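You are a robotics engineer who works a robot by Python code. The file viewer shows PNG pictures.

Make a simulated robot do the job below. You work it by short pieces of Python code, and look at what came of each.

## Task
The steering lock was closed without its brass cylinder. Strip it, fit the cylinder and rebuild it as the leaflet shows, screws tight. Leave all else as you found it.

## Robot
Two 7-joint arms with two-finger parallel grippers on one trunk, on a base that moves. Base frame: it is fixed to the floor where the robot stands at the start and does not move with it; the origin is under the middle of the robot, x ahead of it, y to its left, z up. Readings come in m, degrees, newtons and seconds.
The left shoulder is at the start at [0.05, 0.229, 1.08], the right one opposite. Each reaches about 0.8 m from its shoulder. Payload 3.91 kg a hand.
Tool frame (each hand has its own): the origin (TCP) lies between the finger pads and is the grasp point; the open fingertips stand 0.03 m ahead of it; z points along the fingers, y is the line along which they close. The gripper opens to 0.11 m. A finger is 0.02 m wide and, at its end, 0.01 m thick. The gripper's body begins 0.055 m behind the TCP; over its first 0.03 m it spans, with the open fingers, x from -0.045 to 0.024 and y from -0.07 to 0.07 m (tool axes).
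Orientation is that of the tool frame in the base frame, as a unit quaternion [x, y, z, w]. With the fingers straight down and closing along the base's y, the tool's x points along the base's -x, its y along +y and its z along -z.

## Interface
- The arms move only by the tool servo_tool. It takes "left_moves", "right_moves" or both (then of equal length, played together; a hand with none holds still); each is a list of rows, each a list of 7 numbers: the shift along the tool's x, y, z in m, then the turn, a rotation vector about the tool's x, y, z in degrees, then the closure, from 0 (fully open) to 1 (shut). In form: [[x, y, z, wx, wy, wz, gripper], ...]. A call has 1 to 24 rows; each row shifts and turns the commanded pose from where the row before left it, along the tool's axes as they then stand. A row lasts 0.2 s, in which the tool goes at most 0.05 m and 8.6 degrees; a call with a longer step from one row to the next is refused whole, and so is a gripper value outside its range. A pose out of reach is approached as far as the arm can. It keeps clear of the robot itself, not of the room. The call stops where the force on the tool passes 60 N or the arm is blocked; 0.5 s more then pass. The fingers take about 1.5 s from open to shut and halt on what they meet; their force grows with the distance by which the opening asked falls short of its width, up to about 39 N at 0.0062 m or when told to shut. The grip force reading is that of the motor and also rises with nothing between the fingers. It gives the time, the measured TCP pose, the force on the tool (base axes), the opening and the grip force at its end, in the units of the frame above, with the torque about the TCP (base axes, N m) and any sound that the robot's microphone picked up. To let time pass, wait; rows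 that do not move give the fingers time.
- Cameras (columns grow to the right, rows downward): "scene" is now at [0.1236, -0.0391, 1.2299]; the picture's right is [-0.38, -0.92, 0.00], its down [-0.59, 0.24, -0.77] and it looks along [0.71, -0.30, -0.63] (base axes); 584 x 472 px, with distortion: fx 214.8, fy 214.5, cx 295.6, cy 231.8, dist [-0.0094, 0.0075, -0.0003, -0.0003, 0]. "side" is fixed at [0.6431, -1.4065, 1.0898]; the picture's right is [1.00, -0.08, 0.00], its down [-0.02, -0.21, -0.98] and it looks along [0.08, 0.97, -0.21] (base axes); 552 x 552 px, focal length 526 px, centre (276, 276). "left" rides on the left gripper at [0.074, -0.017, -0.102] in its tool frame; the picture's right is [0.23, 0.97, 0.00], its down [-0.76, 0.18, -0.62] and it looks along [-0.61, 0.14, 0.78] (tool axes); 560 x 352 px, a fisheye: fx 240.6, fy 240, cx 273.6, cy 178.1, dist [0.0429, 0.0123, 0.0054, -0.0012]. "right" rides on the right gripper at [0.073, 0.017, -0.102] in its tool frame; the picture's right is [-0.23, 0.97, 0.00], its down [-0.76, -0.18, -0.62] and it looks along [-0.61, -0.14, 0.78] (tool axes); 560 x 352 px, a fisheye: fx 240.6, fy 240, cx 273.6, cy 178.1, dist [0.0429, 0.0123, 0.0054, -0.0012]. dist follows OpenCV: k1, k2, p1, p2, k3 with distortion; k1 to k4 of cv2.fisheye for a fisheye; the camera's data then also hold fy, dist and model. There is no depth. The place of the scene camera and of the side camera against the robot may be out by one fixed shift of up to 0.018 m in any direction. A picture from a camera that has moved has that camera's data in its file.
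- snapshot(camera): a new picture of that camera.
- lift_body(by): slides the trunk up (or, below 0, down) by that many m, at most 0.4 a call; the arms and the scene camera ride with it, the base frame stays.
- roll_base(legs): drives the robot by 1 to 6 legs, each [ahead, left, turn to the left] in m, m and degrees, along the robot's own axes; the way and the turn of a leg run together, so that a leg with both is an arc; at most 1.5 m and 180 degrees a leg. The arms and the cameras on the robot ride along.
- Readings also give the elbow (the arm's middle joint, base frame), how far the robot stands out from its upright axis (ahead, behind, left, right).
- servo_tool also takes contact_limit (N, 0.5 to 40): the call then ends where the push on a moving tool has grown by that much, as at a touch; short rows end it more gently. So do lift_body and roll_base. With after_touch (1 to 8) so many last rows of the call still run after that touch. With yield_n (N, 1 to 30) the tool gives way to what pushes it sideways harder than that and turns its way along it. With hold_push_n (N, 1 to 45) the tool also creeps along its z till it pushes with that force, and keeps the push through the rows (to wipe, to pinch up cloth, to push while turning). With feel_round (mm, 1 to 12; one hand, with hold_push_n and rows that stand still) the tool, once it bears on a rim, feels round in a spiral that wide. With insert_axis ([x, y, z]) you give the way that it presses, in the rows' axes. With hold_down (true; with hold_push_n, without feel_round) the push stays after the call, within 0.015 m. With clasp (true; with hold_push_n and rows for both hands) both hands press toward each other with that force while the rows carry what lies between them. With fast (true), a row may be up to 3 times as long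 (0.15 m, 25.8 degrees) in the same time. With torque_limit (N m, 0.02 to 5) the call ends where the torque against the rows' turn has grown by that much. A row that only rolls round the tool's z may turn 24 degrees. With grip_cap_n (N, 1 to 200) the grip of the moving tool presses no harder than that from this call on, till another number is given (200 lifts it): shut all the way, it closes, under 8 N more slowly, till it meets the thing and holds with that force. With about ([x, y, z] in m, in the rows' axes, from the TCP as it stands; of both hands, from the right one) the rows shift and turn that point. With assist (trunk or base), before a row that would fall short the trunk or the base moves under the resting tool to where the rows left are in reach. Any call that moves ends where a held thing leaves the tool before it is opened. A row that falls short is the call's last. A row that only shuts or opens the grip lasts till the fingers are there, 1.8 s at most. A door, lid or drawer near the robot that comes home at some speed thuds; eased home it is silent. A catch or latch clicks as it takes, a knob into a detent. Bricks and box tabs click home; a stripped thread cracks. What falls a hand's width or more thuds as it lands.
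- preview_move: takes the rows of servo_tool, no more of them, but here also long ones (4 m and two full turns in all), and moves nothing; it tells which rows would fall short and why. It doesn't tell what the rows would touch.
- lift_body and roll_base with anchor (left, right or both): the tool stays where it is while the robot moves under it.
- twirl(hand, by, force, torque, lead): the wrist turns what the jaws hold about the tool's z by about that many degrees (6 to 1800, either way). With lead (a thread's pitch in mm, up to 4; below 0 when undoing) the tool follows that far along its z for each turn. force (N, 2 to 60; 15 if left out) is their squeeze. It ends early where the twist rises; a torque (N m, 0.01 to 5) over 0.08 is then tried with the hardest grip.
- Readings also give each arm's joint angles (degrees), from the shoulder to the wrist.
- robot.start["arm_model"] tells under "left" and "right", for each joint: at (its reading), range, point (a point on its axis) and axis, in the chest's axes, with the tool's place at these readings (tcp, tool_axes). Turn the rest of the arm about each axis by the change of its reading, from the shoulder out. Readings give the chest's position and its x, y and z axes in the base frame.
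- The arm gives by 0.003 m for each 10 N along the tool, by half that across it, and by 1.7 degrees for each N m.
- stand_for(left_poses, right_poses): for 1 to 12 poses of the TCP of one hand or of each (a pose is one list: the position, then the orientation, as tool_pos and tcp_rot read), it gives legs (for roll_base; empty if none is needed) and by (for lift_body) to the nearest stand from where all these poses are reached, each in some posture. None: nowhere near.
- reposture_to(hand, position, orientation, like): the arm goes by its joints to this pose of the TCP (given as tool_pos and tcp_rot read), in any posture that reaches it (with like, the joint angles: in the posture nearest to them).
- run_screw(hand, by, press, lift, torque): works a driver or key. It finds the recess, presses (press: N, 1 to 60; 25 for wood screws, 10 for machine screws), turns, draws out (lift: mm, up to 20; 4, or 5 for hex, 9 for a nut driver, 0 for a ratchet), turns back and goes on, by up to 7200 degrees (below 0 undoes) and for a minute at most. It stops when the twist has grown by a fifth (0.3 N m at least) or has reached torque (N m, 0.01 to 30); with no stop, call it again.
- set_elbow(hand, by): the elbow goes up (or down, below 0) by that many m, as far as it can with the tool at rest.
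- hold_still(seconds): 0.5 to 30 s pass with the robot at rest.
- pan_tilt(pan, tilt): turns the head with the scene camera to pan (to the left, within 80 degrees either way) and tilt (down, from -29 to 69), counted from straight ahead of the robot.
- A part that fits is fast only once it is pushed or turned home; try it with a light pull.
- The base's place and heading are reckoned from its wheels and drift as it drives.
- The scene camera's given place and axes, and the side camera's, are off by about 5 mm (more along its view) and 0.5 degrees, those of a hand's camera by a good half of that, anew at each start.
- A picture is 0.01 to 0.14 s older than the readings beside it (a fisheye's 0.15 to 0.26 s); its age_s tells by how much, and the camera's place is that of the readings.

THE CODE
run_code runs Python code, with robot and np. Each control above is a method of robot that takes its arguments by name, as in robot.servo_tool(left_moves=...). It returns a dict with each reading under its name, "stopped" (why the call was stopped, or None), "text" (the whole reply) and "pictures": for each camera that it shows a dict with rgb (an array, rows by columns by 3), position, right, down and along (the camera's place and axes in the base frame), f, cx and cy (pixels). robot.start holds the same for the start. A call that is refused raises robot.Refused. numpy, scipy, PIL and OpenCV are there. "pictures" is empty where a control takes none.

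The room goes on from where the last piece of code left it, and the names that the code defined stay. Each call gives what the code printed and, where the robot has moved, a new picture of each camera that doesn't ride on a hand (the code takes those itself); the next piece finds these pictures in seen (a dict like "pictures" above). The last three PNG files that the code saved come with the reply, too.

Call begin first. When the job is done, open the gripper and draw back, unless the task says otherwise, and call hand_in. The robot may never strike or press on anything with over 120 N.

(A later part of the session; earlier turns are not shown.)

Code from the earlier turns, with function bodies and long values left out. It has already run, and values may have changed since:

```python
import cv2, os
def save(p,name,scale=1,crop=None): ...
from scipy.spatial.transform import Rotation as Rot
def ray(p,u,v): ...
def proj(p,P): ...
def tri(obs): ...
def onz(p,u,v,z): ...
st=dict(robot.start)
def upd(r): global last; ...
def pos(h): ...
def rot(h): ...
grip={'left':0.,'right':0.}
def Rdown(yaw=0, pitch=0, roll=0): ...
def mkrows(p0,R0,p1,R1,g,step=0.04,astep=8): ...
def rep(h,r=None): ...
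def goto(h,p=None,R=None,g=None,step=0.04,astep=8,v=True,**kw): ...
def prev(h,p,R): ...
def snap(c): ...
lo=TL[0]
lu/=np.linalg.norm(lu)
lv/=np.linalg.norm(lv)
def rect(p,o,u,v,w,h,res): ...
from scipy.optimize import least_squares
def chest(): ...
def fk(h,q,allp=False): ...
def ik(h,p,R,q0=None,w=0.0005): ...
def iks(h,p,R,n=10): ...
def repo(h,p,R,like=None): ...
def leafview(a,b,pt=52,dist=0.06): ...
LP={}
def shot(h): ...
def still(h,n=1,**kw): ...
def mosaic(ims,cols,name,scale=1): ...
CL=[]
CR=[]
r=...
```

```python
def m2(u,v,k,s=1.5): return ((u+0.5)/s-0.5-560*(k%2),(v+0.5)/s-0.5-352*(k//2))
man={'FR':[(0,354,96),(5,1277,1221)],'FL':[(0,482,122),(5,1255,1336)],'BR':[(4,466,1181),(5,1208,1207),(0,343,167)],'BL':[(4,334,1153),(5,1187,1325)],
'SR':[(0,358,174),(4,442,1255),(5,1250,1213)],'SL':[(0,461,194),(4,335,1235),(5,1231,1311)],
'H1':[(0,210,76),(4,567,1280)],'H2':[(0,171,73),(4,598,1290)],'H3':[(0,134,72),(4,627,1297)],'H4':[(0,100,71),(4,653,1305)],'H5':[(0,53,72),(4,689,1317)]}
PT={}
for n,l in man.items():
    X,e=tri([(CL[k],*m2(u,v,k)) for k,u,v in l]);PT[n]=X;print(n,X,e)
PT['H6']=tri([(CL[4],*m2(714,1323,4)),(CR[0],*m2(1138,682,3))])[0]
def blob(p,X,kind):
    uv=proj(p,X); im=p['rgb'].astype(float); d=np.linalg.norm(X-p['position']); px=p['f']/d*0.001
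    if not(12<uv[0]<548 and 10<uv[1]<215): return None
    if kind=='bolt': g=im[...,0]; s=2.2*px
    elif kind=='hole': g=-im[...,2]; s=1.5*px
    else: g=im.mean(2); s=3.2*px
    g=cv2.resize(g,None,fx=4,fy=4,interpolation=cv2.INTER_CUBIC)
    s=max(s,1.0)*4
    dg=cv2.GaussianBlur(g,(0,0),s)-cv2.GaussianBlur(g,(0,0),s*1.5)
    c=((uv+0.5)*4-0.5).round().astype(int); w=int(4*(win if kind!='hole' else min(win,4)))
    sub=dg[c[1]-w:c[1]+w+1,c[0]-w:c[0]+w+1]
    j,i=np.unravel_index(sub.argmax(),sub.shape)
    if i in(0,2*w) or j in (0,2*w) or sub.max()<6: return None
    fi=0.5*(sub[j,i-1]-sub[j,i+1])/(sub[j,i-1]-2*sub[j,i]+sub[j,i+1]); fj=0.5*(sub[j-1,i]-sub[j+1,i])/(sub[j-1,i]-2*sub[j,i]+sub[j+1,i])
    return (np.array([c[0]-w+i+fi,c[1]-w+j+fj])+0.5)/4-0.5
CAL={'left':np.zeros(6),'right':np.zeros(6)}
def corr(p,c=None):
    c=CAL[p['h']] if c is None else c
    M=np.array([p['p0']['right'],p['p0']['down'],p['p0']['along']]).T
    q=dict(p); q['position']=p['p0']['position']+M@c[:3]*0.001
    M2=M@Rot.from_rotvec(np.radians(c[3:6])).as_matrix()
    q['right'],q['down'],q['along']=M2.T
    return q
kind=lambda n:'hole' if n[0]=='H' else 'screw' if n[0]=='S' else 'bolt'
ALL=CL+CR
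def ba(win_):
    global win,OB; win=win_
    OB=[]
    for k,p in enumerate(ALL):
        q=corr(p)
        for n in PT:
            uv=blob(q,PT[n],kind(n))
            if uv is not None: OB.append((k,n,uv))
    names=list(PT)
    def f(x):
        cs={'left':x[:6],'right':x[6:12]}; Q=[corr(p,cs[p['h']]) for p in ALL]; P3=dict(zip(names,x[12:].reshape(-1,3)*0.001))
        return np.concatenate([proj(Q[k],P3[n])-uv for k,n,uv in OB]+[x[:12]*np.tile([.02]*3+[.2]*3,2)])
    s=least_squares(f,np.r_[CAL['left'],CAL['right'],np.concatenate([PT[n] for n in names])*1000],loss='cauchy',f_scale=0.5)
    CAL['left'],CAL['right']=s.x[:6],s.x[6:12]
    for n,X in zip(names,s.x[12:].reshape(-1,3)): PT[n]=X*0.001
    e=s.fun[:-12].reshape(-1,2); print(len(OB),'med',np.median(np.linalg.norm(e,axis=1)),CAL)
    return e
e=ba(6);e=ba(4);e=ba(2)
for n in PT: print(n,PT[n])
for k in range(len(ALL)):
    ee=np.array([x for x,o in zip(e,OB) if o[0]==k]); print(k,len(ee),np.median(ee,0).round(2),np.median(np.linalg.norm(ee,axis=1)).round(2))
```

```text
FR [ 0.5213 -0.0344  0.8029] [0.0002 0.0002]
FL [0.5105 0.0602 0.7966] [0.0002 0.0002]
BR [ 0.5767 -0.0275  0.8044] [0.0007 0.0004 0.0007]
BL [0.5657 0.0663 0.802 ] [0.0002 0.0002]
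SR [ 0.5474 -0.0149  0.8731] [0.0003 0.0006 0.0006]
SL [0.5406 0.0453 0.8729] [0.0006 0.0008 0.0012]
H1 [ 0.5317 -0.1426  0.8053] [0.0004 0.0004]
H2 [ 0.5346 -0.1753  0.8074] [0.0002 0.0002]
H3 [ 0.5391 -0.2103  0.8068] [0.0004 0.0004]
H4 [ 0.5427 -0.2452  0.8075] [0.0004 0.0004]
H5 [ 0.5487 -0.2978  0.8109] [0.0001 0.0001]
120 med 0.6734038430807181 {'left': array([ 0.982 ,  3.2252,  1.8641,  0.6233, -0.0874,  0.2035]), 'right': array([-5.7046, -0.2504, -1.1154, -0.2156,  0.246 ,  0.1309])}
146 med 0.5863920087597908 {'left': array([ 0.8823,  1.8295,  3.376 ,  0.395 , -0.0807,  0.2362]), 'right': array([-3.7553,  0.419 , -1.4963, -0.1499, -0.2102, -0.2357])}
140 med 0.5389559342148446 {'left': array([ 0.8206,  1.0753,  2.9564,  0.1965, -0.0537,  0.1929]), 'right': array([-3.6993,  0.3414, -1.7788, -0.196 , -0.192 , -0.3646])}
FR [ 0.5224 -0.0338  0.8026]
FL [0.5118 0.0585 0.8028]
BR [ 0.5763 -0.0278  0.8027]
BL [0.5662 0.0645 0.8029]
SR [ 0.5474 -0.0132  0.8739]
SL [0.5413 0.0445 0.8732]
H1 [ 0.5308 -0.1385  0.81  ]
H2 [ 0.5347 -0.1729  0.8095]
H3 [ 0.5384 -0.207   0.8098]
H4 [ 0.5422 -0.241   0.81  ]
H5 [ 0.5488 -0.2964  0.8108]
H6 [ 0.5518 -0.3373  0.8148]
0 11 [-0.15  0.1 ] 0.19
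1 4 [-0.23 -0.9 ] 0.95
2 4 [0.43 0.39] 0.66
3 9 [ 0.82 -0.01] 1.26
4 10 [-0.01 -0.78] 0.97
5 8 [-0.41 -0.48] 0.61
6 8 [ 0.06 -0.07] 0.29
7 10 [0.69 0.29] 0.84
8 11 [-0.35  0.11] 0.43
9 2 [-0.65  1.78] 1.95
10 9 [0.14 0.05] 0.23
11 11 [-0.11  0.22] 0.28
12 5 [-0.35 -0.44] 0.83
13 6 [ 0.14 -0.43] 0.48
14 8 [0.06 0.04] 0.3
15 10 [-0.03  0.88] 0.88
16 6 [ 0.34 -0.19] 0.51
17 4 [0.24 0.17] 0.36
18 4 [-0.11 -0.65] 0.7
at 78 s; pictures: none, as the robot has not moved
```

```python
def detect(p,w=3,names=None):
    global win; win=w; q=corr(p); o={}
    for n in (names or PT):
        uv=blob(q,PT[n],kind(n))
        if uv is not None: o[n]=(uv,uv-proj(q,PT[n]))
    return o
goto('right',[0.55,-0.02,0.95],Rdown(-84,-35))
T=[]
def mv(h,d=(0,0,0),w=(0,0,0),n=1,g=None,v=True,**kw):
    # base-frame shift and turn, relative to the commanded pose
    if g is not None: grip[h]=g
    Ri=rot(h).inv()
    row=[*(Ri.apply(np.array(d,float))/n),*(Ri.apply(np.array(w,float))/n),grip[h]]
    r=upd(robot.servo_tool(**{h+'_moves':[[float(x) for x in row]]*n},**kw))
    if v: rep(h)
    return r
for d in [(0,0,0),(0,0,0),(0,0,0),(0.001,0,0),(0.001,0,0),(-0.002,0,0),(0,0.001,0),(0,0.001,0),(0,-0.002,0),(0,0,0.02),(0,0,-0.02),(0,0,0.02),(0,0,-0.02),(0.0003,0,0),(0.0003,0,0)]:
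    mv('right',d,v=False); p=shot('right'); o=detect(p,3,['FR','FL','BL','SR','SL']); T.append(p)
    print(d,pos('right'),st['right_tcp_rot'],'cam',p['position'],'SL px',o['SL'][0].round(2),'res',np.mean([x[1] for x in o.values()],0).round(2),len(o))
```

```text
right p [ 0.5494 -0.0206  0.95  ] e [ -0.5  35.1 -84.4] F [-0.2, -0.3, -0.2] M [0.0, 0.03, -0.01] op 0.11 gf 0.0 stop None 
(0, 0, 0) [ 0.5493 -0.0202  0.95  ] [0.639, 0.708, 0.202, -0.223] cam [ 0.5655 -0.0176  1.0761] SL px [273.9   90.97] res [-1.59  0.12] 5
(0, 0, 0) [ 0.5492 -0.0201  0.9499] [0.639, 0.708, 0.202, -0.223] cam [ 0.5654 -0.0175  1.0761] SL px [274.1   91.06] res [-1.66  0.17] 5
(0, 0, 0) [ 0.5492 -0.0201  0.95  ] [0.639, 0.708, 0.202, -0.223] cam [ 0.5653 -0.0175  1.0761] SL px [274.27  91.12] res [-1.67  0.25] 5
(0.001, 0, 0) [ 0.5523 -0.0196  0.9489] [0.639, 0.708, 0.202, -0.223] cam [ 0.5673 -0.0185  1.0761] SL px [274.26  91.14] res [0.44 1.29] 5
(0.001, 0, 0) [ 0.5511 -0.0208  0.9495] [0.639, 0.708, 0.201, -0.223] cam [ 0.5687 -0.0184  1.0752] SL px [273.04  91.08] res [0.64 0.82] 5
(-0.002, 0, 0) [ 0.5483 -0.0204  0.95  ] [0.639, 0.708, 0.202, -0.223] cam [ 0.5662 -0.0169  1.0759] SL px [272.42  91.04] res [-2.09 -0.92] 5
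(0, 0.001, 0) [ 0.5494 -0.0193  0.9477] [0.639, 0.708, 0.202, -0.223] cam [ 0.5679 -0.0159  1.0771] SL px [274.18  91.07] res [ 0.46 -1.35] 5
(0, 0.001, 0) [ 0.5498 -0.0187  0.9497] [0.639, 0.708, 0.201, -0.223] cam [ 0.5667 -0.0149  1.0758] SL px [273.72  92.29] res [-1.18 -1.06] 5
(0, -0.002, 0) [ 0.5497 -0.0214  0.9497] [0.639, 0.708, 0.202, -0.223] cam [ 0.5675 -0.0174  1.0764] SL px [273.8   93.07] res [0.47 1.39] 5
(0, 0, 0.02) [ 0.5492 -0.0184  0.9684] [0.639, 0.708, 0.202, -0.223] cam [ 0.5669 -0.0177  1.0948] SL px [276.06  95.82] res [-0.82  0.06] 5
(0, 0, -0.02) [ 0.5489 -0.0196  0.9495] [0.639, 0.708, 0.202, -0.223] cam [ 0.5667 -0.0164  1.0753] SL px [275.14  93.62] res [0.23 0.61] 5
(0, 0, 0.02) [ 0.5501 -0.019   0.9698] [0.639, 0.708, 0.202, -0.223] cam [ 0.5664 -0.0169  1.0968] SL px [275.5   95.86] res [-1.46 -1.01] 5
(0, 0, -0.02) [ 0.5502 -0.0207  0.9492] [0.64, 0.708, 0.201, -0.223] cam [ 0.5675 -0.0176  1.0756] SL px [274.23  91.41] res [ 0.55 -0.06] 5
(0.0003, 0, 0) [ 0.5502 -0.0209  0.9496] [0.639, 0.708, 0.202, -0.222] cam [ 0.5674 -0.0178  1.076 ] SL px [273.05  91.22] res [-0.4   0.13] 5
(0.0003, 0, 0) [ 0.5501 -0.0209  0.9495] [0.64, 0.708, 0.202, -0.222] cam [ 0.5673 -0.0177  1.076 ] SL px [273.1   91.17] res [-0.52 -0.03] 5
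at 86 s; pictures: scene, side
```

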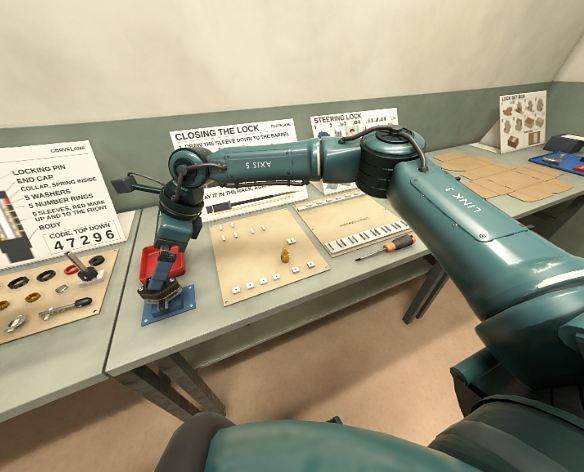

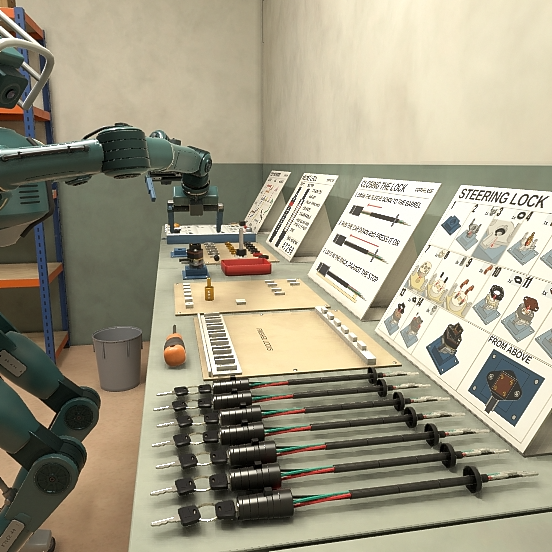

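```python
def corr(p,c=None,d=None):
    c=CAL[p['h']] if c is None else c
    d=p.get('d',np.zeros(6)) if d is None else d
    M=np.array([p['p0']['right'],p['p0']['down'],p['p0']['along']]).T
    q=dict(p); q['position']=p['p0']['position']+M@c[:3]*0.001+d[:3]*0.001
    M2=Rot.from_rotvec(np.radians(d[3:])).as_matrix()@M@Rot.from_rotvec(np.radians(c[3:6])).as_matrix()
    q['right'],q['down'],q['along']=M2.T
    return q
from scipy.sparse import lil_matrix
def ba2(win_,so=0.08,fit_intr=False):
    global win,OB; win=win_
    OB=[]
    for k,p in enumerate(ALL):
        q=corr(p)
        for n in PT:
            if n in p.get('skip',()): continue
            uv=blob(q,PT[n],kind(n))
            if uv is not None: OB.append((k,n,uv))
    names=list(PT); N=len(ALL); nP=len(names)
    by=[[ (names.index(n),uv) for kk,n,uv in OB if kk==k] for k in range(N)]
    idx=[np.array([b[0] for b in x],int) for x in by]; uvs=[np.array([b[1] for b in x]).reshape(-1,2) for x in by]
    def f(x,raw=False):
        cs={'left':x[:6],'right':x[6:12]}; P3=x[12:12+3*nP].reshape(-1,3)*0.001; D=x[12+3*nP:].reshape(-1,6)
        e=np.concatenate([proj(corr(p,cs[p['h']],D[k]),P3[idx[k]])-uvs[k] for k,p in enumerate(ALL)])
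        if raw: return e
        n2=(e**2).sum(1,keepdims=True)/0.25**2
        er=e/0.25*np.sqrt(np.log1p(n2/4)*4/np.maximum(n2,1e-9))
        return np.concatenate([er.ravel(),x[:12]/np.tile([3]*3+[.3]*3,2),(D/np.array([.75]*3+[so]*3)).ravel()])
    s=least_squares(f,np.r_[CAL['left'],CAL['right'],np.concatenate([PT[n] for n in names])*1000,np.concatenate([p.get('d',np.zeros(6)) for p in ALL])],max_nfev=15)
    CAL['left'],CAL['right']=s.x[:6],s.x[6:12]
    for n,X in zip(names,s.x[12:12+3*nP].reshape(-1,3)): PT[n]=X*0.001
    D=s.x[12+3*nP:].reshape(-1,6)
    for p,d in zip(ALL,D): p['d']=d
    e=f(s.x,True); print(len(OB),'med',np.median(np.linalg.norm(e,axis=1)),CAL,'Dstd',D.std(0))
    print('sig',np.sqrt(np.diag(np.linalg.inv(s.jac.T@s.jac)))[:12].round(2))
    return e
e=ba2(3);e=ba2(2)
for n in PT: print(n,PT[n])
TOFF={}
def locate(p,names=None,w=4,v=False):
    p['d']=np.zeros(6)
    for it,ww in enumerate((w,2)):
        o=detect(p,ww,names)
        if not o: return 0
        X=np.array([PT[n] for n in o]);U=np.array([o[n][0] for n in o])
        def f(d):
            e=proj(corr(p,None,d),X)-U; n2=(e**2).sum(1,keepdims=True)/0.25**2
            return np.r_[(e/0.25*np.sqrt(np.log1p(n2/4)*4/np.maximum(n2,1e-9))).ravel(),d/np.array([.8]*3+[.06]*3)]
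        d0=least_squares(lambda d:np.r_[(proj(corr(p,None,d),X)-U).ravel()/0.6,d/np.array([.8]*3+[.06]*3)],p['d']).x
        p['d']=least_squares(f,d0).x
    e=proj(corr(p),X)-U
    if v: print({n:x.round(1).tolist() for n,x in zip(o,e)},p['d'].round(2))
    return int((np.linalg.norm(e,axis=1)<0.7).sum())
for h in('left','right'):
    ps=[p for p in ALL if p['h']==h]
    offs=np.array([p['tR'].inv().apply(p['p0']['position']-p['tp']) for p in ps]); print(h,offs.mean(0),offs.std(0))
    Ms=[p['tR'].inv()*Rot.from_matrix(np.array([p['p0']['right'],p['p0']['down'],p['p0']['along']]).T) for p in ps]
    Rm=Rot.concatenate(Ms).mean(); print(Rm.as_matrix().T,[np.degrees((m*Rm.inv()).magnitude()).round(2) for m in Ms]); TOFF[h]=(offs.mean(0),Rm)
```

```text
144 med 0.13968427675117195 {'left': array([ 0.863 ,  0.339 ,  3.5731,  0.08  , -0.1232,  0.42  ]), 'right': array([-3.8933,  0.2189, -0.0284, -0.1111, -0.188 , -0.0674])} Dstd [0.4697 0.346  0.6251 0.0306 0.0242 0.0493]
sig [0.37 0.47 0.82 0.07 0.06 0.09 0.39 0.45 0.8  0.08 0.07 0.09]
148 med 0.1392522625698982 {'left': array([ 0.8882,  0.2896,  3.5825,  0.0675, -0.1306,  0.4178]), 'right': array([-3.851 ,  0.2359, -0.0345, -0.1054, -0.1993, -0.0677])} Dstd [0.4667 0.349  0.623  0.0315 0.0241 0.0527]
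sig [0.37 0.47 0.82 0.07 0.06 0.09 0.39 0.45 0.8  0.08 0.07 0.08]
FR [ 0.5222 -0.0334  0.8033]
FL [0.5123 0.0584 0.803 ]
BR [ 0.5761 -0.0276  0.8032]
BL [0.5662 0.0641 0.8029]
SR [ 0.5475 -0.013   0.8737]
SL [0.5415 0.0444 0.8733]
H1 [ 0.5304 -0.1374  0.81  ]
H2 [ 0.5341 -0.1715  0.8098]
H3 [ 0.5377 -0.2055  0.8099]
H4 [ 0.5413 -0.2395  0.8099]
H5 [ 0.5469 -0.2924  0.8129]
H6 [ 0.5515 -0.3373  0.813 ]
left [ 0.0729 -0.0165 -0.1026] [0.0008 0.0003 0.0008]
[[ 0.2271  0.9739 -0.0005]
 [-0.7614  0.1773 -0.6236]
 [-0.6072  0.142   0.7818]] [np.float64(0.12), np.float64(0.12), np.float64(0.1), np.float64(0.16), np.float64(0.2), np.float64(0.09), np.float64(0.2), np.float64(0.08), np.float64(0.09)]
right [ 0.0732  0.0175 -0.1031] [0.001  0.0008 0.0011]
[[-0.2272  0.9738 -0.0004]
 [-0.7618 -0.178  -0.6229]
 [-0.6067 -0.1412  0.7823]] [np.float64(0.14), np.float64(0.11), np.float64(0.17), np.float64(0.19), np.float64(0.08), np.float64(0.08), np.float64(0.15), np.float64(0.21), np.float64(0.08), np.float64(0.1)]
at 86 s; pictures: none, as the robot has not moved
```

```python
SHOTS=list(ALL)+T
def offnom(h):
    o=np.array([p['tR'].inv().apply(p['p0']['position']-p['tp']) for p in SHOTS if p['h']==h]); o=o[np.r_[True,np.linalg.norm(np.diff(o,axis=0),axis=1)>0.0003]]
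    return o.mean(0),len(o)
OFF={'left':np.array([0.0736,-0.0168,-0.1022]),'right':np.array([0.0733,0.0172,-0.1023])}
def tcp_of(p):
    M=Rot.from_matrix(np.array([p['p0']['right'],p['p0']['down'],p['p0']['along']]).T)
    R_=Rot.from_rotvec(np.radians(p['d'][3:]))*M*TOFF[p['h']][1].inv()
    return p['p0']['position']+p['d'][:3]*0.001-R_.apply(OFF[p['h']]),R_
def eul(R_): return (R_*Rot.from_quat([0,1,0,0]).inv()).as_euler('xyz',degrees=True)
def look(h,wait=2,names=None,v=False):
    if wait: still(h,wait)
    p=shot(h); p['n']=locate(p,names,v=v); p['T'],p['R']=tcp_of(p); SHOTS.append(p)
    q=corr(p); return q
for d in [(0,0,0),(0,0,0),(0.001,0,0),(0.001,0,0),(-0.002,0,0),(0,0.001,0),(0,0.001,0),(0,-0.002,0),(0,0,0.02),(0,0,-0.02),(0.03,0,0),(-0.03,0,0),(0.0003,0,0),(0.0003,0,0),(-0.0003,0,0),(-0.0003,0,0)]:
    mv('right',d,v=False); q=look('right')
    print(d,'read',pos('right'),'vis',q['T']*1000,eul(q['R']).round(2),q['n'],'fk',(fk('right',st['right_joint angles'])[0]*1000).round(1))
print(offnom('right'))
```

```text
(0, 0, 0) read [ 0.55   -0.0208  0.9495] vis [550.7353 -20.8932 949.9385] [  0.06  34.94 -84.1 ] 6 fk [550.4 -19.6 949.3]
(0, 0, 0) read [ 0.5501 -0.0209  0.9495] vis [550.7447 -20.9107 949.9722] [  0.07  34.94 -84.09] 6 fk [550.4 -19.6 949.3]
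(0.001, 0, 0) read [ 0.5517 -0.0207  0.9489] vis [551.8334 -21.1158 950.3716] [ -0.01  34.9  -84.15] 6 fk [551.4 -20.1 948.5]
(0.001, 0, 0) read [ 0.5521 -0.0205  0.948 ] vis [552.8334 -21.449  949.8051] [  0.02  34.94 -84.15] 6 fk [552.4 -20.2 949.4]
(-0.002, 0, 0) read [ 0.5511 -0.0204  0.9503] vis [551.1155 -20.7417 950.1786] [ -0.    34.81 -84.14] 6 fk [551.1 -19.7 949.4]
(0, 0.001, 0) read [ 0.5494 -0.018   0.9498] vis [550.6742 -19.6889 949.7874] [ -0.01  34.9  -84.16] 6 fk [550.1 -18.4 949.1]
(0, 0.001, 0) read [ 0.5502 -0.0183  0.9508] vis [550.7455 -18.5249 949.2244] [  0.05  34.93 -84.08] 6 fk [550.  -17.4 948.4]
(0, -0.002, 0) read [ 0.5518 -0.0194  0.9488] vis [551.1804 -21.0166 950.5624] [  0.05  34.87 -84.16] 6 fk [551.  -20.1 948.3]
(0, 0, 0.02) read [ 0.5504 -0.0196  0.9692] vis [551.0115 -20.7928 970.5376] [  0.05  34.85 -84.1 ] 6 fk [550.8 -20.3 968.9]
(0, 0, -0.02) read [ 0.5502 -0.0201  0.9504] vis [550.2796 -20.4317 950.4247] [  0.01  34.88 -84.15] 6 fk [549.8 -19.3 950. ]
(0.03, 0, 0) read [ 0.58   -0.0189  0.9508] vis [580.1496 -20.5583 950.1963] [ -0.18  34.91 -84.14] 4 fk [580.1 -19.9 949.3]
(-0.03, 0, 0) read [ 0.5508 -0.0204  0.9484] vis [550.7605 -20.8339 950.5492] [ -0.13  34.8  -84.15] 6 fk [550.9 -20.  949. ]
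(0.0003, 0, 0) read [ 0.5507 -0.0203  0.9483] vis [550.7599 -20.7683 950.3648] [ -0.15  34.8  -84.13] 6 fk [550.3 -19.9 948.3]
(0.0003, 0, 0) read [ 0.5507 -0.0203  0.9483] vis [550.7605 -20.7423 950.4156] [ -0.14  34.8  -84.13] 6 fk [550.3 -19.9 948.3]
(-0.0003, 0, 0) read [ 0.5507 -0.0204  0.9483] vis [550.757  -20.7523 950.4341] [ -0.13  34.8  -84.13] 6 fk [550.3 -19.9 948.3]
(-0.0003, 0, 0) read [ 0.5507 -0.0204  0.9483] vis [550.7522 -20.766  950.4254] [ -0.13  34.8  -84.13] 6 fk [550.3 -19.9 948.3]
(array([ 0.0733,  0.0173, -0.1032]), 32)
at 102 s; pictures: scene, side
```

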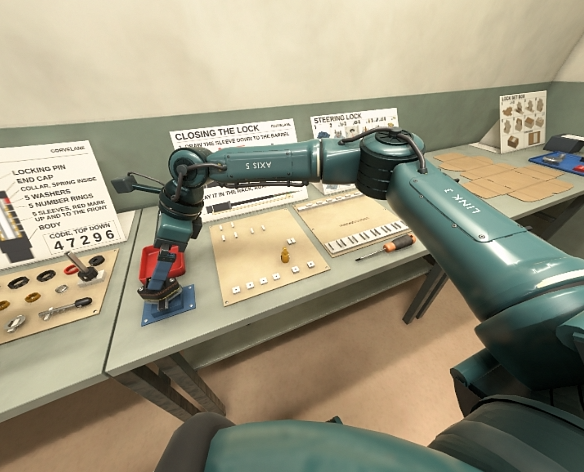

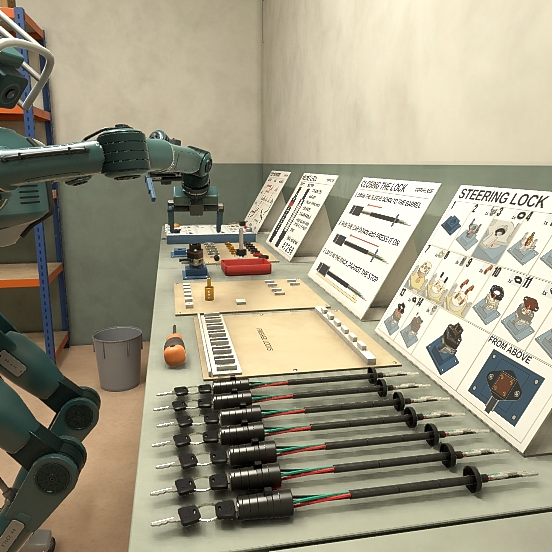

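```python
OFF['right']=np.array([0.0733,0.0172,-0.1026])
YAW=6.05; RL=Rot.from_euler('z',YAW,degrees=True); C0=np.array([0.5444,0.0156,0.8])
def W(x,y=None,z=None):
    # lock-frame mm -> base m
    v=np.array(x,float) if y is None else np.array([x,y,z],float)
    return C0+RL.apply(v.reshape(-1,3)*0.001).reshape(v.shape)
def Lk(P): 
    P=np.array(P,float); return (RL.inv().apply((P-C0).reshape(-1,3))*1000).reshape(P.shape)
def RD(yaw=0,pitch=0,roll=0): return Rdown(YAW+yaw,pitch,roll)
for n in PT: print(n,Lk(PT[n]).round(2))
def ortho(p,c,ax='z',w=100,h=100,res=0.15,grid=10,lab=True):
    # plane through c (lock mm). 'z': seen from above, up=+x, left=+y. 'x': seen from the front. 'y': seen from the left(+y), 'Y' from the right
    U,V={'z':([0,-1,0],[-1,0,0]),'x':([0,-1,0],[0,0,-1]),'y':([-1,0,0],[0,0,-1]),'Y':([1,0,0],[0,0,-1])}[ax]
    U=np.array(U,float);V=np.array(V,float);c=np.array(c,float)
    a,b=np.meshgrid(np.arange(-w/2,w/2,res),np.arange(-h/2,h/2,res))
    uv=proj(p,W(c+a[...,None]*U+b[...,None]*V)).astype(np.float32)
    im=cv2.remap(p['rgb'],uv[...,0],uv[...,1],cv2.INTER_CUBIC)
    if gam!=1: im=(255*(im/255.)**gam).astype(np.uint8)
    if grid:
        cu=c@np.abs(U);cv=c@np.abs(V);su=U.sum();sv=V.sum()
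        us=[x for x in np.arange(np.ceil((cu-w/2)/grid)*grid,cu+w/2,grid)];vs=[x for x in np.arange(np.ceil((cv-h/2)/grid)*grid,cv+h/2,grid)]
        for x in us:
            i=int(round(((x-cu)*su+w/2)/res))
            cv2.putText(im,'%g'%x,(i-8,12),0,0.4,(0,255,255),1)
            for y in vs:
                j=int(round(((y-cv)*sv+h/2)/res)); cv2.drawMarker(im,(i,j),(0,255,255),cv2.MARKER_CROSS,5,1)
        for y in vs: cv2.putText(im,'%g'%y,(2,int(round(((y-cv)*sv+h/2)/res))+4),0,0.4,(0,255,255),1)
    return im
gam=0.7
top=q
goto('right',W(-30,-30,150),RD(-20,10))
prev('right',W(-60,0,80),RD(0,45))
iks('right',W(-30,0,62),RD(0,50),4)
mosaic([ortho(top,[0,0,70]),ortho(corr(CL[5]),[0,0,70])],2,'o.png')
```

```text
FR [-27.25 -46.36   3.26]
FL [-27.42  45.95   3.  ]
BR [ 26.98 -46.35   3.22]
BL [26.82 45.91  2.86]
SR [  0.08 -28.79  73.7 ]
SL [ 0.14 28.94 73.3 ]
H1 [ -30.   -150.73    9.96]
H2 [ -29.99 -185.      9.84]
H3 [ -29.99 -219.17    9.86]
H4 [ -29.98 -253.38    9.86]
H5 [ -29.95 -306.57   12.9 ]
H6 [ -30.1  -351.73   12.95]
right p [ 0.5173 -0.0163  0.9511] e [  0.1 -10.  -13.8] F [-0.6, -0.5, 0.3] M [-0.01, 0.04, -0.03] op 0.11 gf 0.1 stop None 
every row is in reach
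[  94.  -12. -111.   91. -135.   84.  -67.] elbow [ 0.43  -0.277  1.093]
at 104 s; pictures: scene, side, o.png
```

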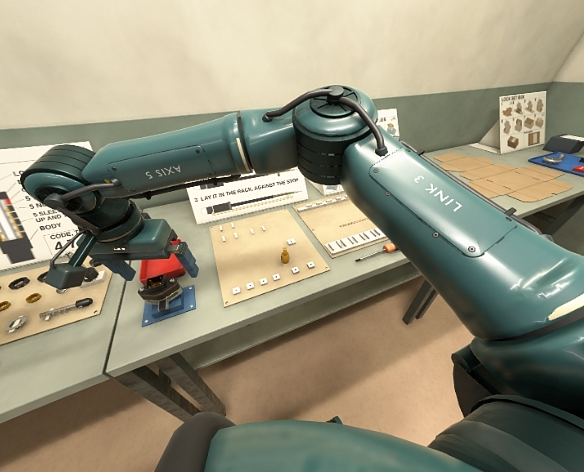

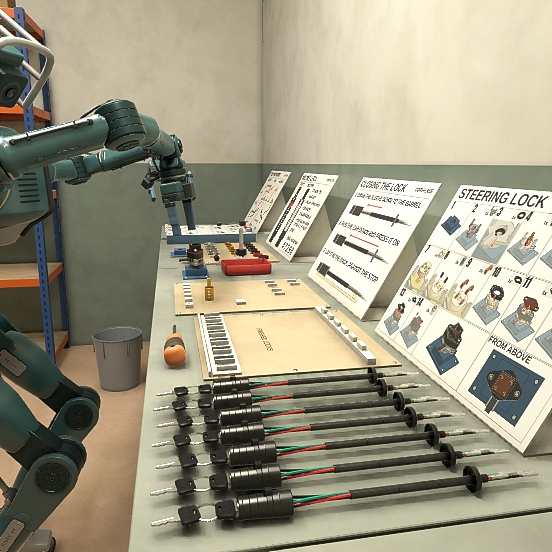

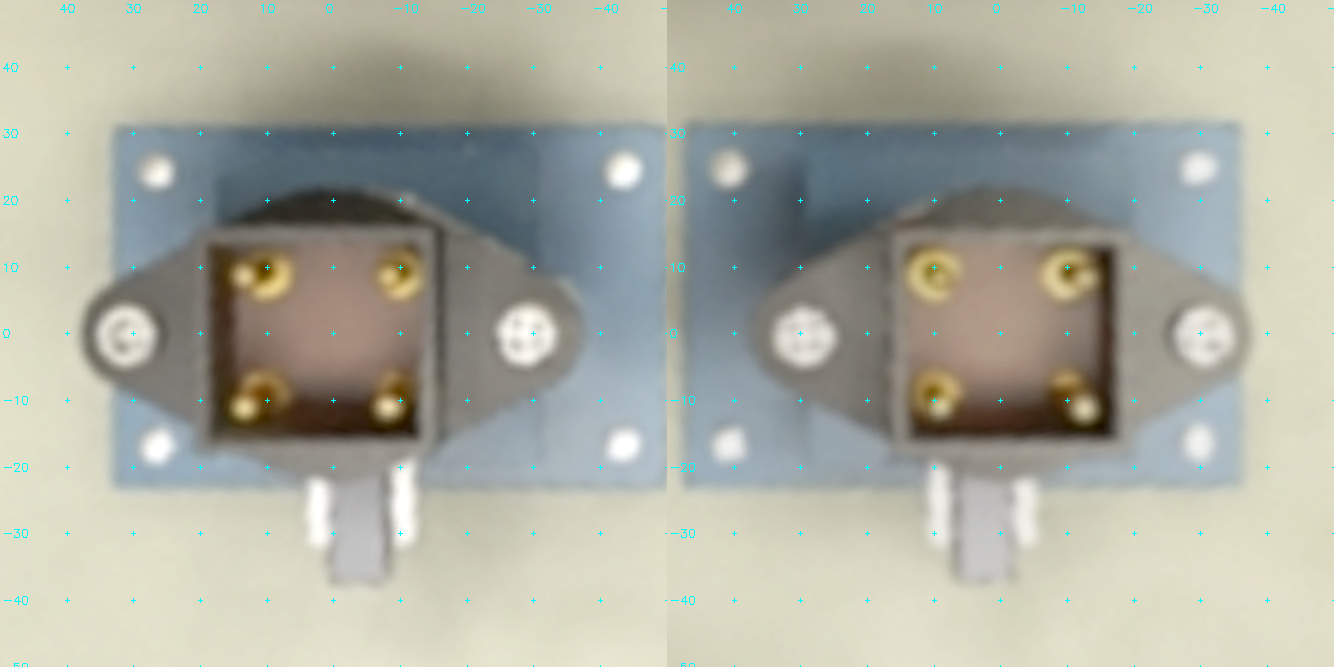

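```python
goto('right',W(-75,0,110),RD(0,40))
goto('right',W(-60,0,62),RD(0,45)); print(st['right_joint angles'])
f1=look('right',v=True)
goto('right',W(-35,0,58),RD(0,45),contact_limit=4); 
f2=look('right',v=True)
save(f2,'r.png',2)
mosaic([ortho(f2,[0,0,45],'x',100,100,0.12,5),ortho(f2,[-20,0,45],'x',100,100,0.12,5)],2,'o.png'); print(Lk(f2['position']))
```

```text
right p [0.4693 0.0077 0.9098] e [ -0.  -39.9   6.1] F [0.9, -0.2, 0.1] M [-0.06, -0.01, 0.01] op 0.11 gf 0.1 stop None 
right p [0.4845 0.0085 0.8612] e [ -0.2 -45.    6.2] F [-1.0, 0.3, 0.0] M [0.0, 0.01, 0.0] op 0.11 gf 0.0 stop None 
[104.6, -15.7, -116.4, 94.5, -121.4, 76.8, -59.9]
{'FR': [0.2, 0.2], 'FL': [-0.0, 0.0], 'BR': [-0.5, -1.2], 'BL': [0.0, -1.1]} [ 0.08  0.66 -1.37 -0.01  0.04  0.02]
right p [0.5095 0.0116 0.8585] e [  0.1 -45.5   5.9] F [-0.7, -0.2, -0.5] M [0.0, 0.04, -0.02] op 0.11 gf 0.0 stop None 
{'FR': [0.2, 0.5], 'FL': [-0.0, -0.1], 'BR': [-0.1, -0.4]} [-0.12  0.34 -1.11 -0.01  0.03  0.01]
[-160.6279   13.4085   77.0949]
at 109 s; pictures: scene, side, r.png, o.png
```

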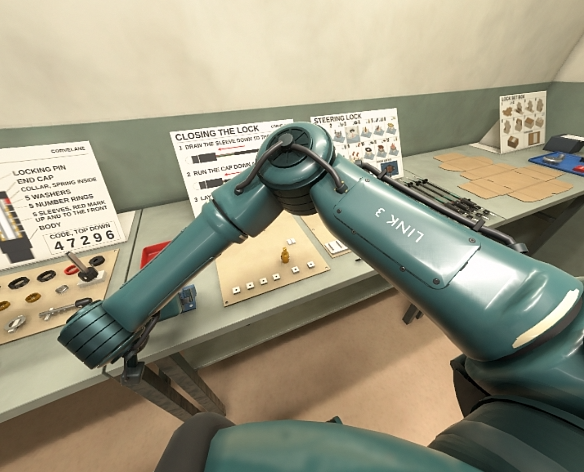

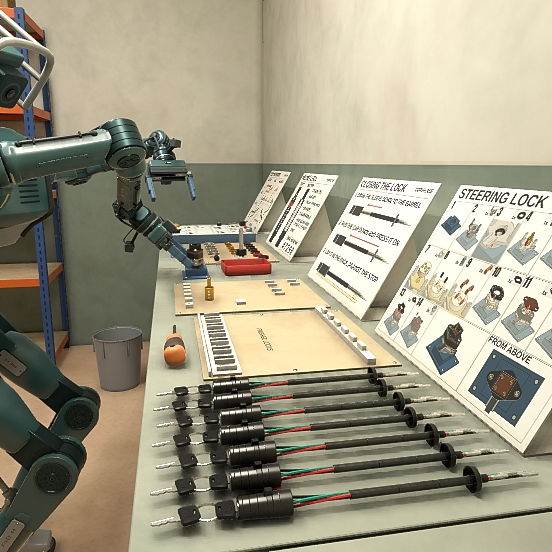

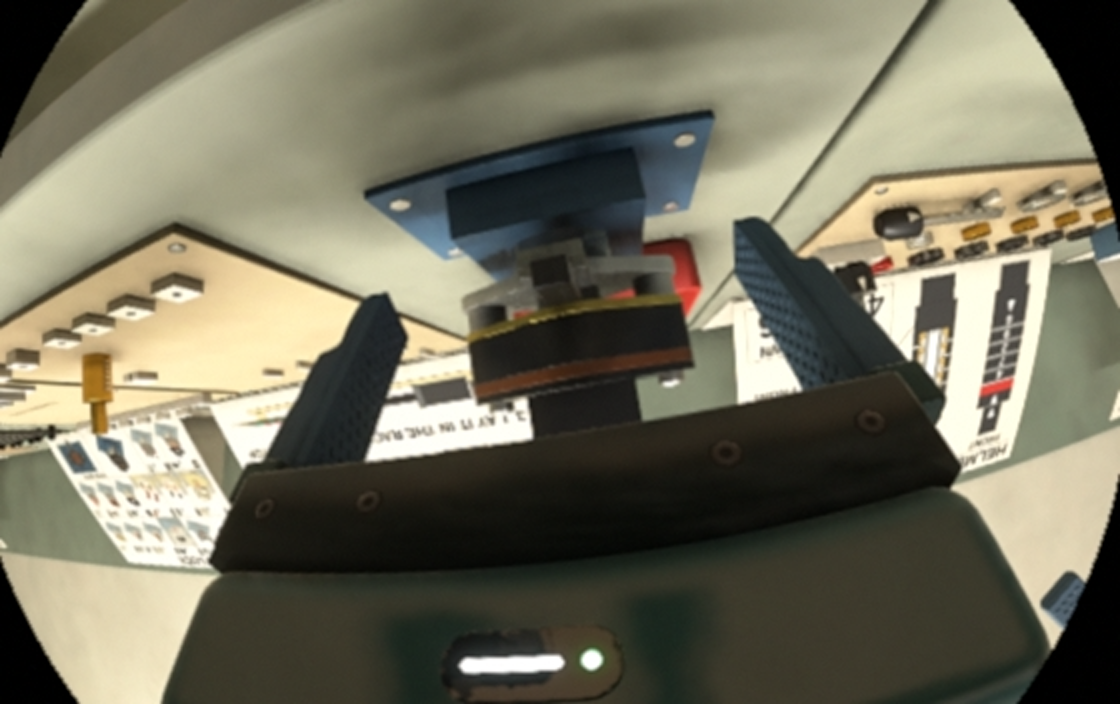

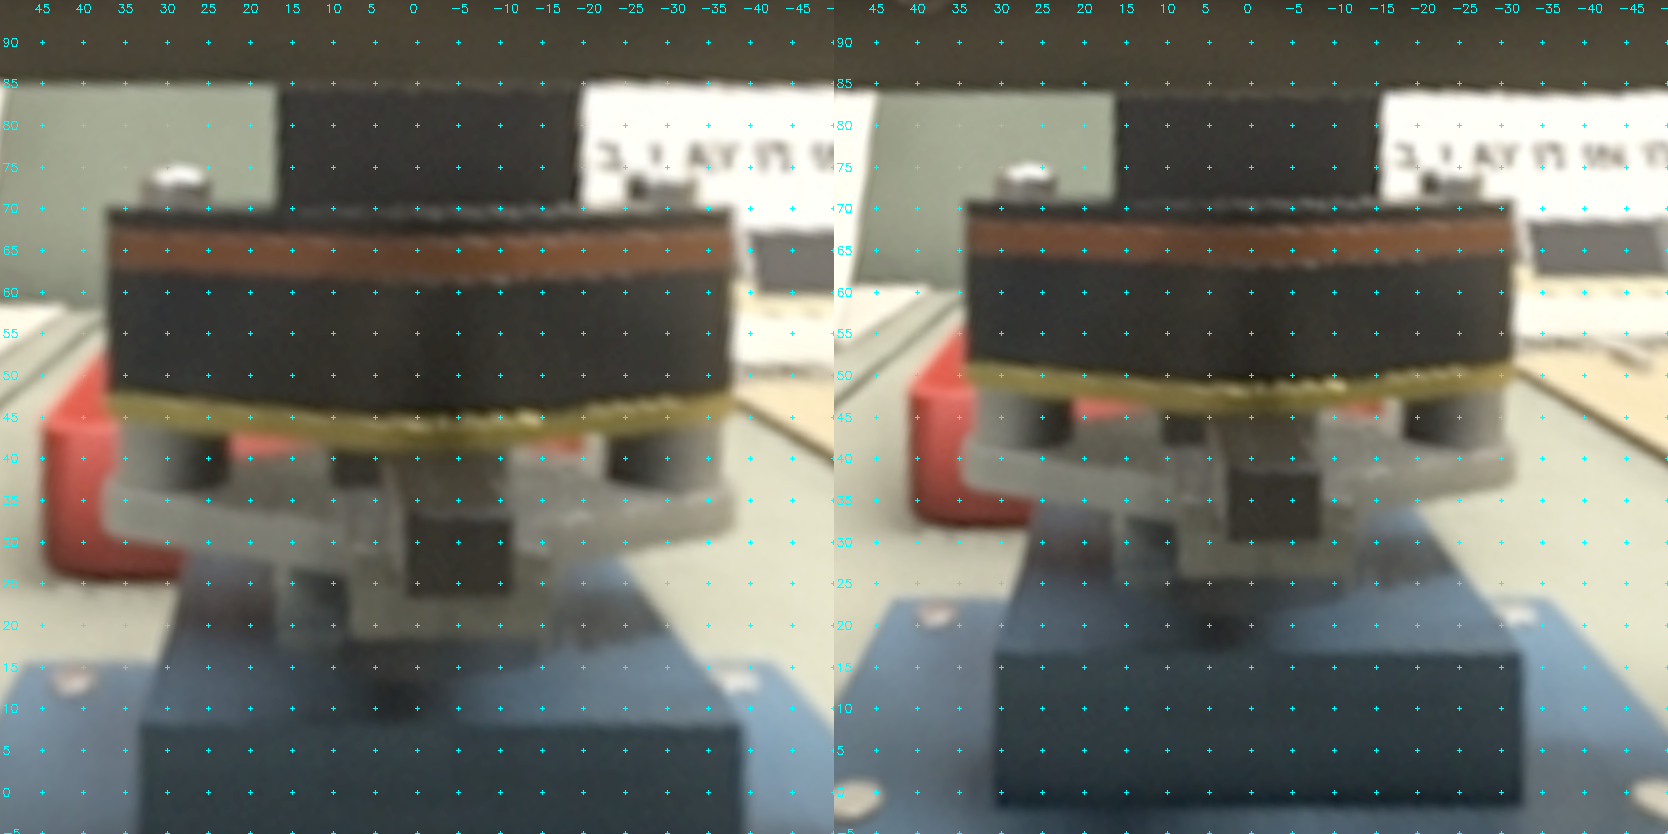

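```python
goto('right',W(-75,0,75),RD(0,45),v=False)
goto('right',W(-70,-40,140),RD(-10,25),v=False)
MV=[]
for p,R_ in [(W(20,-200,150),RD(-84,-25)),(W(130,-200,130),RD(-84,-25)),(W(40,-290,130),RD(-90,-20)),(W(30,-290,130),RD(-170,0)),(W(-30,-450,130),RD(-120,0)),(W(-30,-550,130),RD(-90,-20)),(W(-40,-520,130),RD(-20,0))]:
    goto('right',p,R_); MV.append(look('right'));print(MV[-1]['n'],st['right_joint angles'])
mosaic(MV[:4],2,'m1.png',1.6);mosaic(MV[4:],2,'m2.png',1.6)
```

```text
right p [ 0.5868 -0.1837  0.9498] e [  0.2  25.4 -78. ] F [-0.3, -0.7, -0.4] M [0.06, 0.0, -0.03] op 0.11 gf 0.1 stop None 
5 [94.4, 31.4, -88.9, 83.3, -68.7, 75.8, -46.4]
right p [ 0.6942 -0.1682  0.9306] e [ -0.   24.8 -78. ] F [0.2, -0.4, -0.5] M [0.03, -0.01, -0.01] op 0.11 gf 0.2 stop None 
5 [91.6, 10.8, -87.8, 38.9, -68.0, 83.6, -69.1]
right p [ 0.6157 -0.2688  0.9284] e [  0.2  20.3 -83.8] F [0.3, 0.5, 0.3] M [0.03, 0.0, 0.05] op 0.11 gf 0.1 stop None 
6 [95.3, 39.4, -93.2, 82.0, -70.7, 77.5, -49.8]
right p [ 0.6061 -0.2707  0.9294] e [   0.1   -0.1 -164.3] F [0.4, 0.0, 0.3] M [0.02, 0.01, 0.02] op 0.11 gf 0.2 stop None 
9 [103.4, 31.4, -103.4, 83.3, -77.8, 85.2, 39.4]
right p [ 0.5613 -0.4336  0.9307] e [   0.2    0.4 -113.9] F [0.7, 0.3, 0.1] M [0.01, 0.0, -0.03] op 0.11 gf 0.0 stop None 
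1 [106.9, 59.8, -104.5, 99.2, -81.8, 88.5, -22.3]
right p [ 0.5719 -0.5332  0.9283] e [ -0.1  20.1 -83.8] F [0.7, 0.1, -0.1] M [0.0, 0.0, -0.01] op 0.11 gf 0.0 stop None 
0 [100.5, 70.8, -98.4, 81.3, -67.2, 88.7, -80.4]
right p [ 0.559  -0.506   0.9307] e [ -0.2   0.1 -13.7] F [-0.6, -0.4, -0.3] M [0.0, -0.01, -0.01] op 0.11 gf 0.2 stop None 
1 [103.2, 67.7, -99.5, 95.6, -84.6, 92.6, -133.3]
at 128 s; pictures: scene, side, m1.png, m2.png
```

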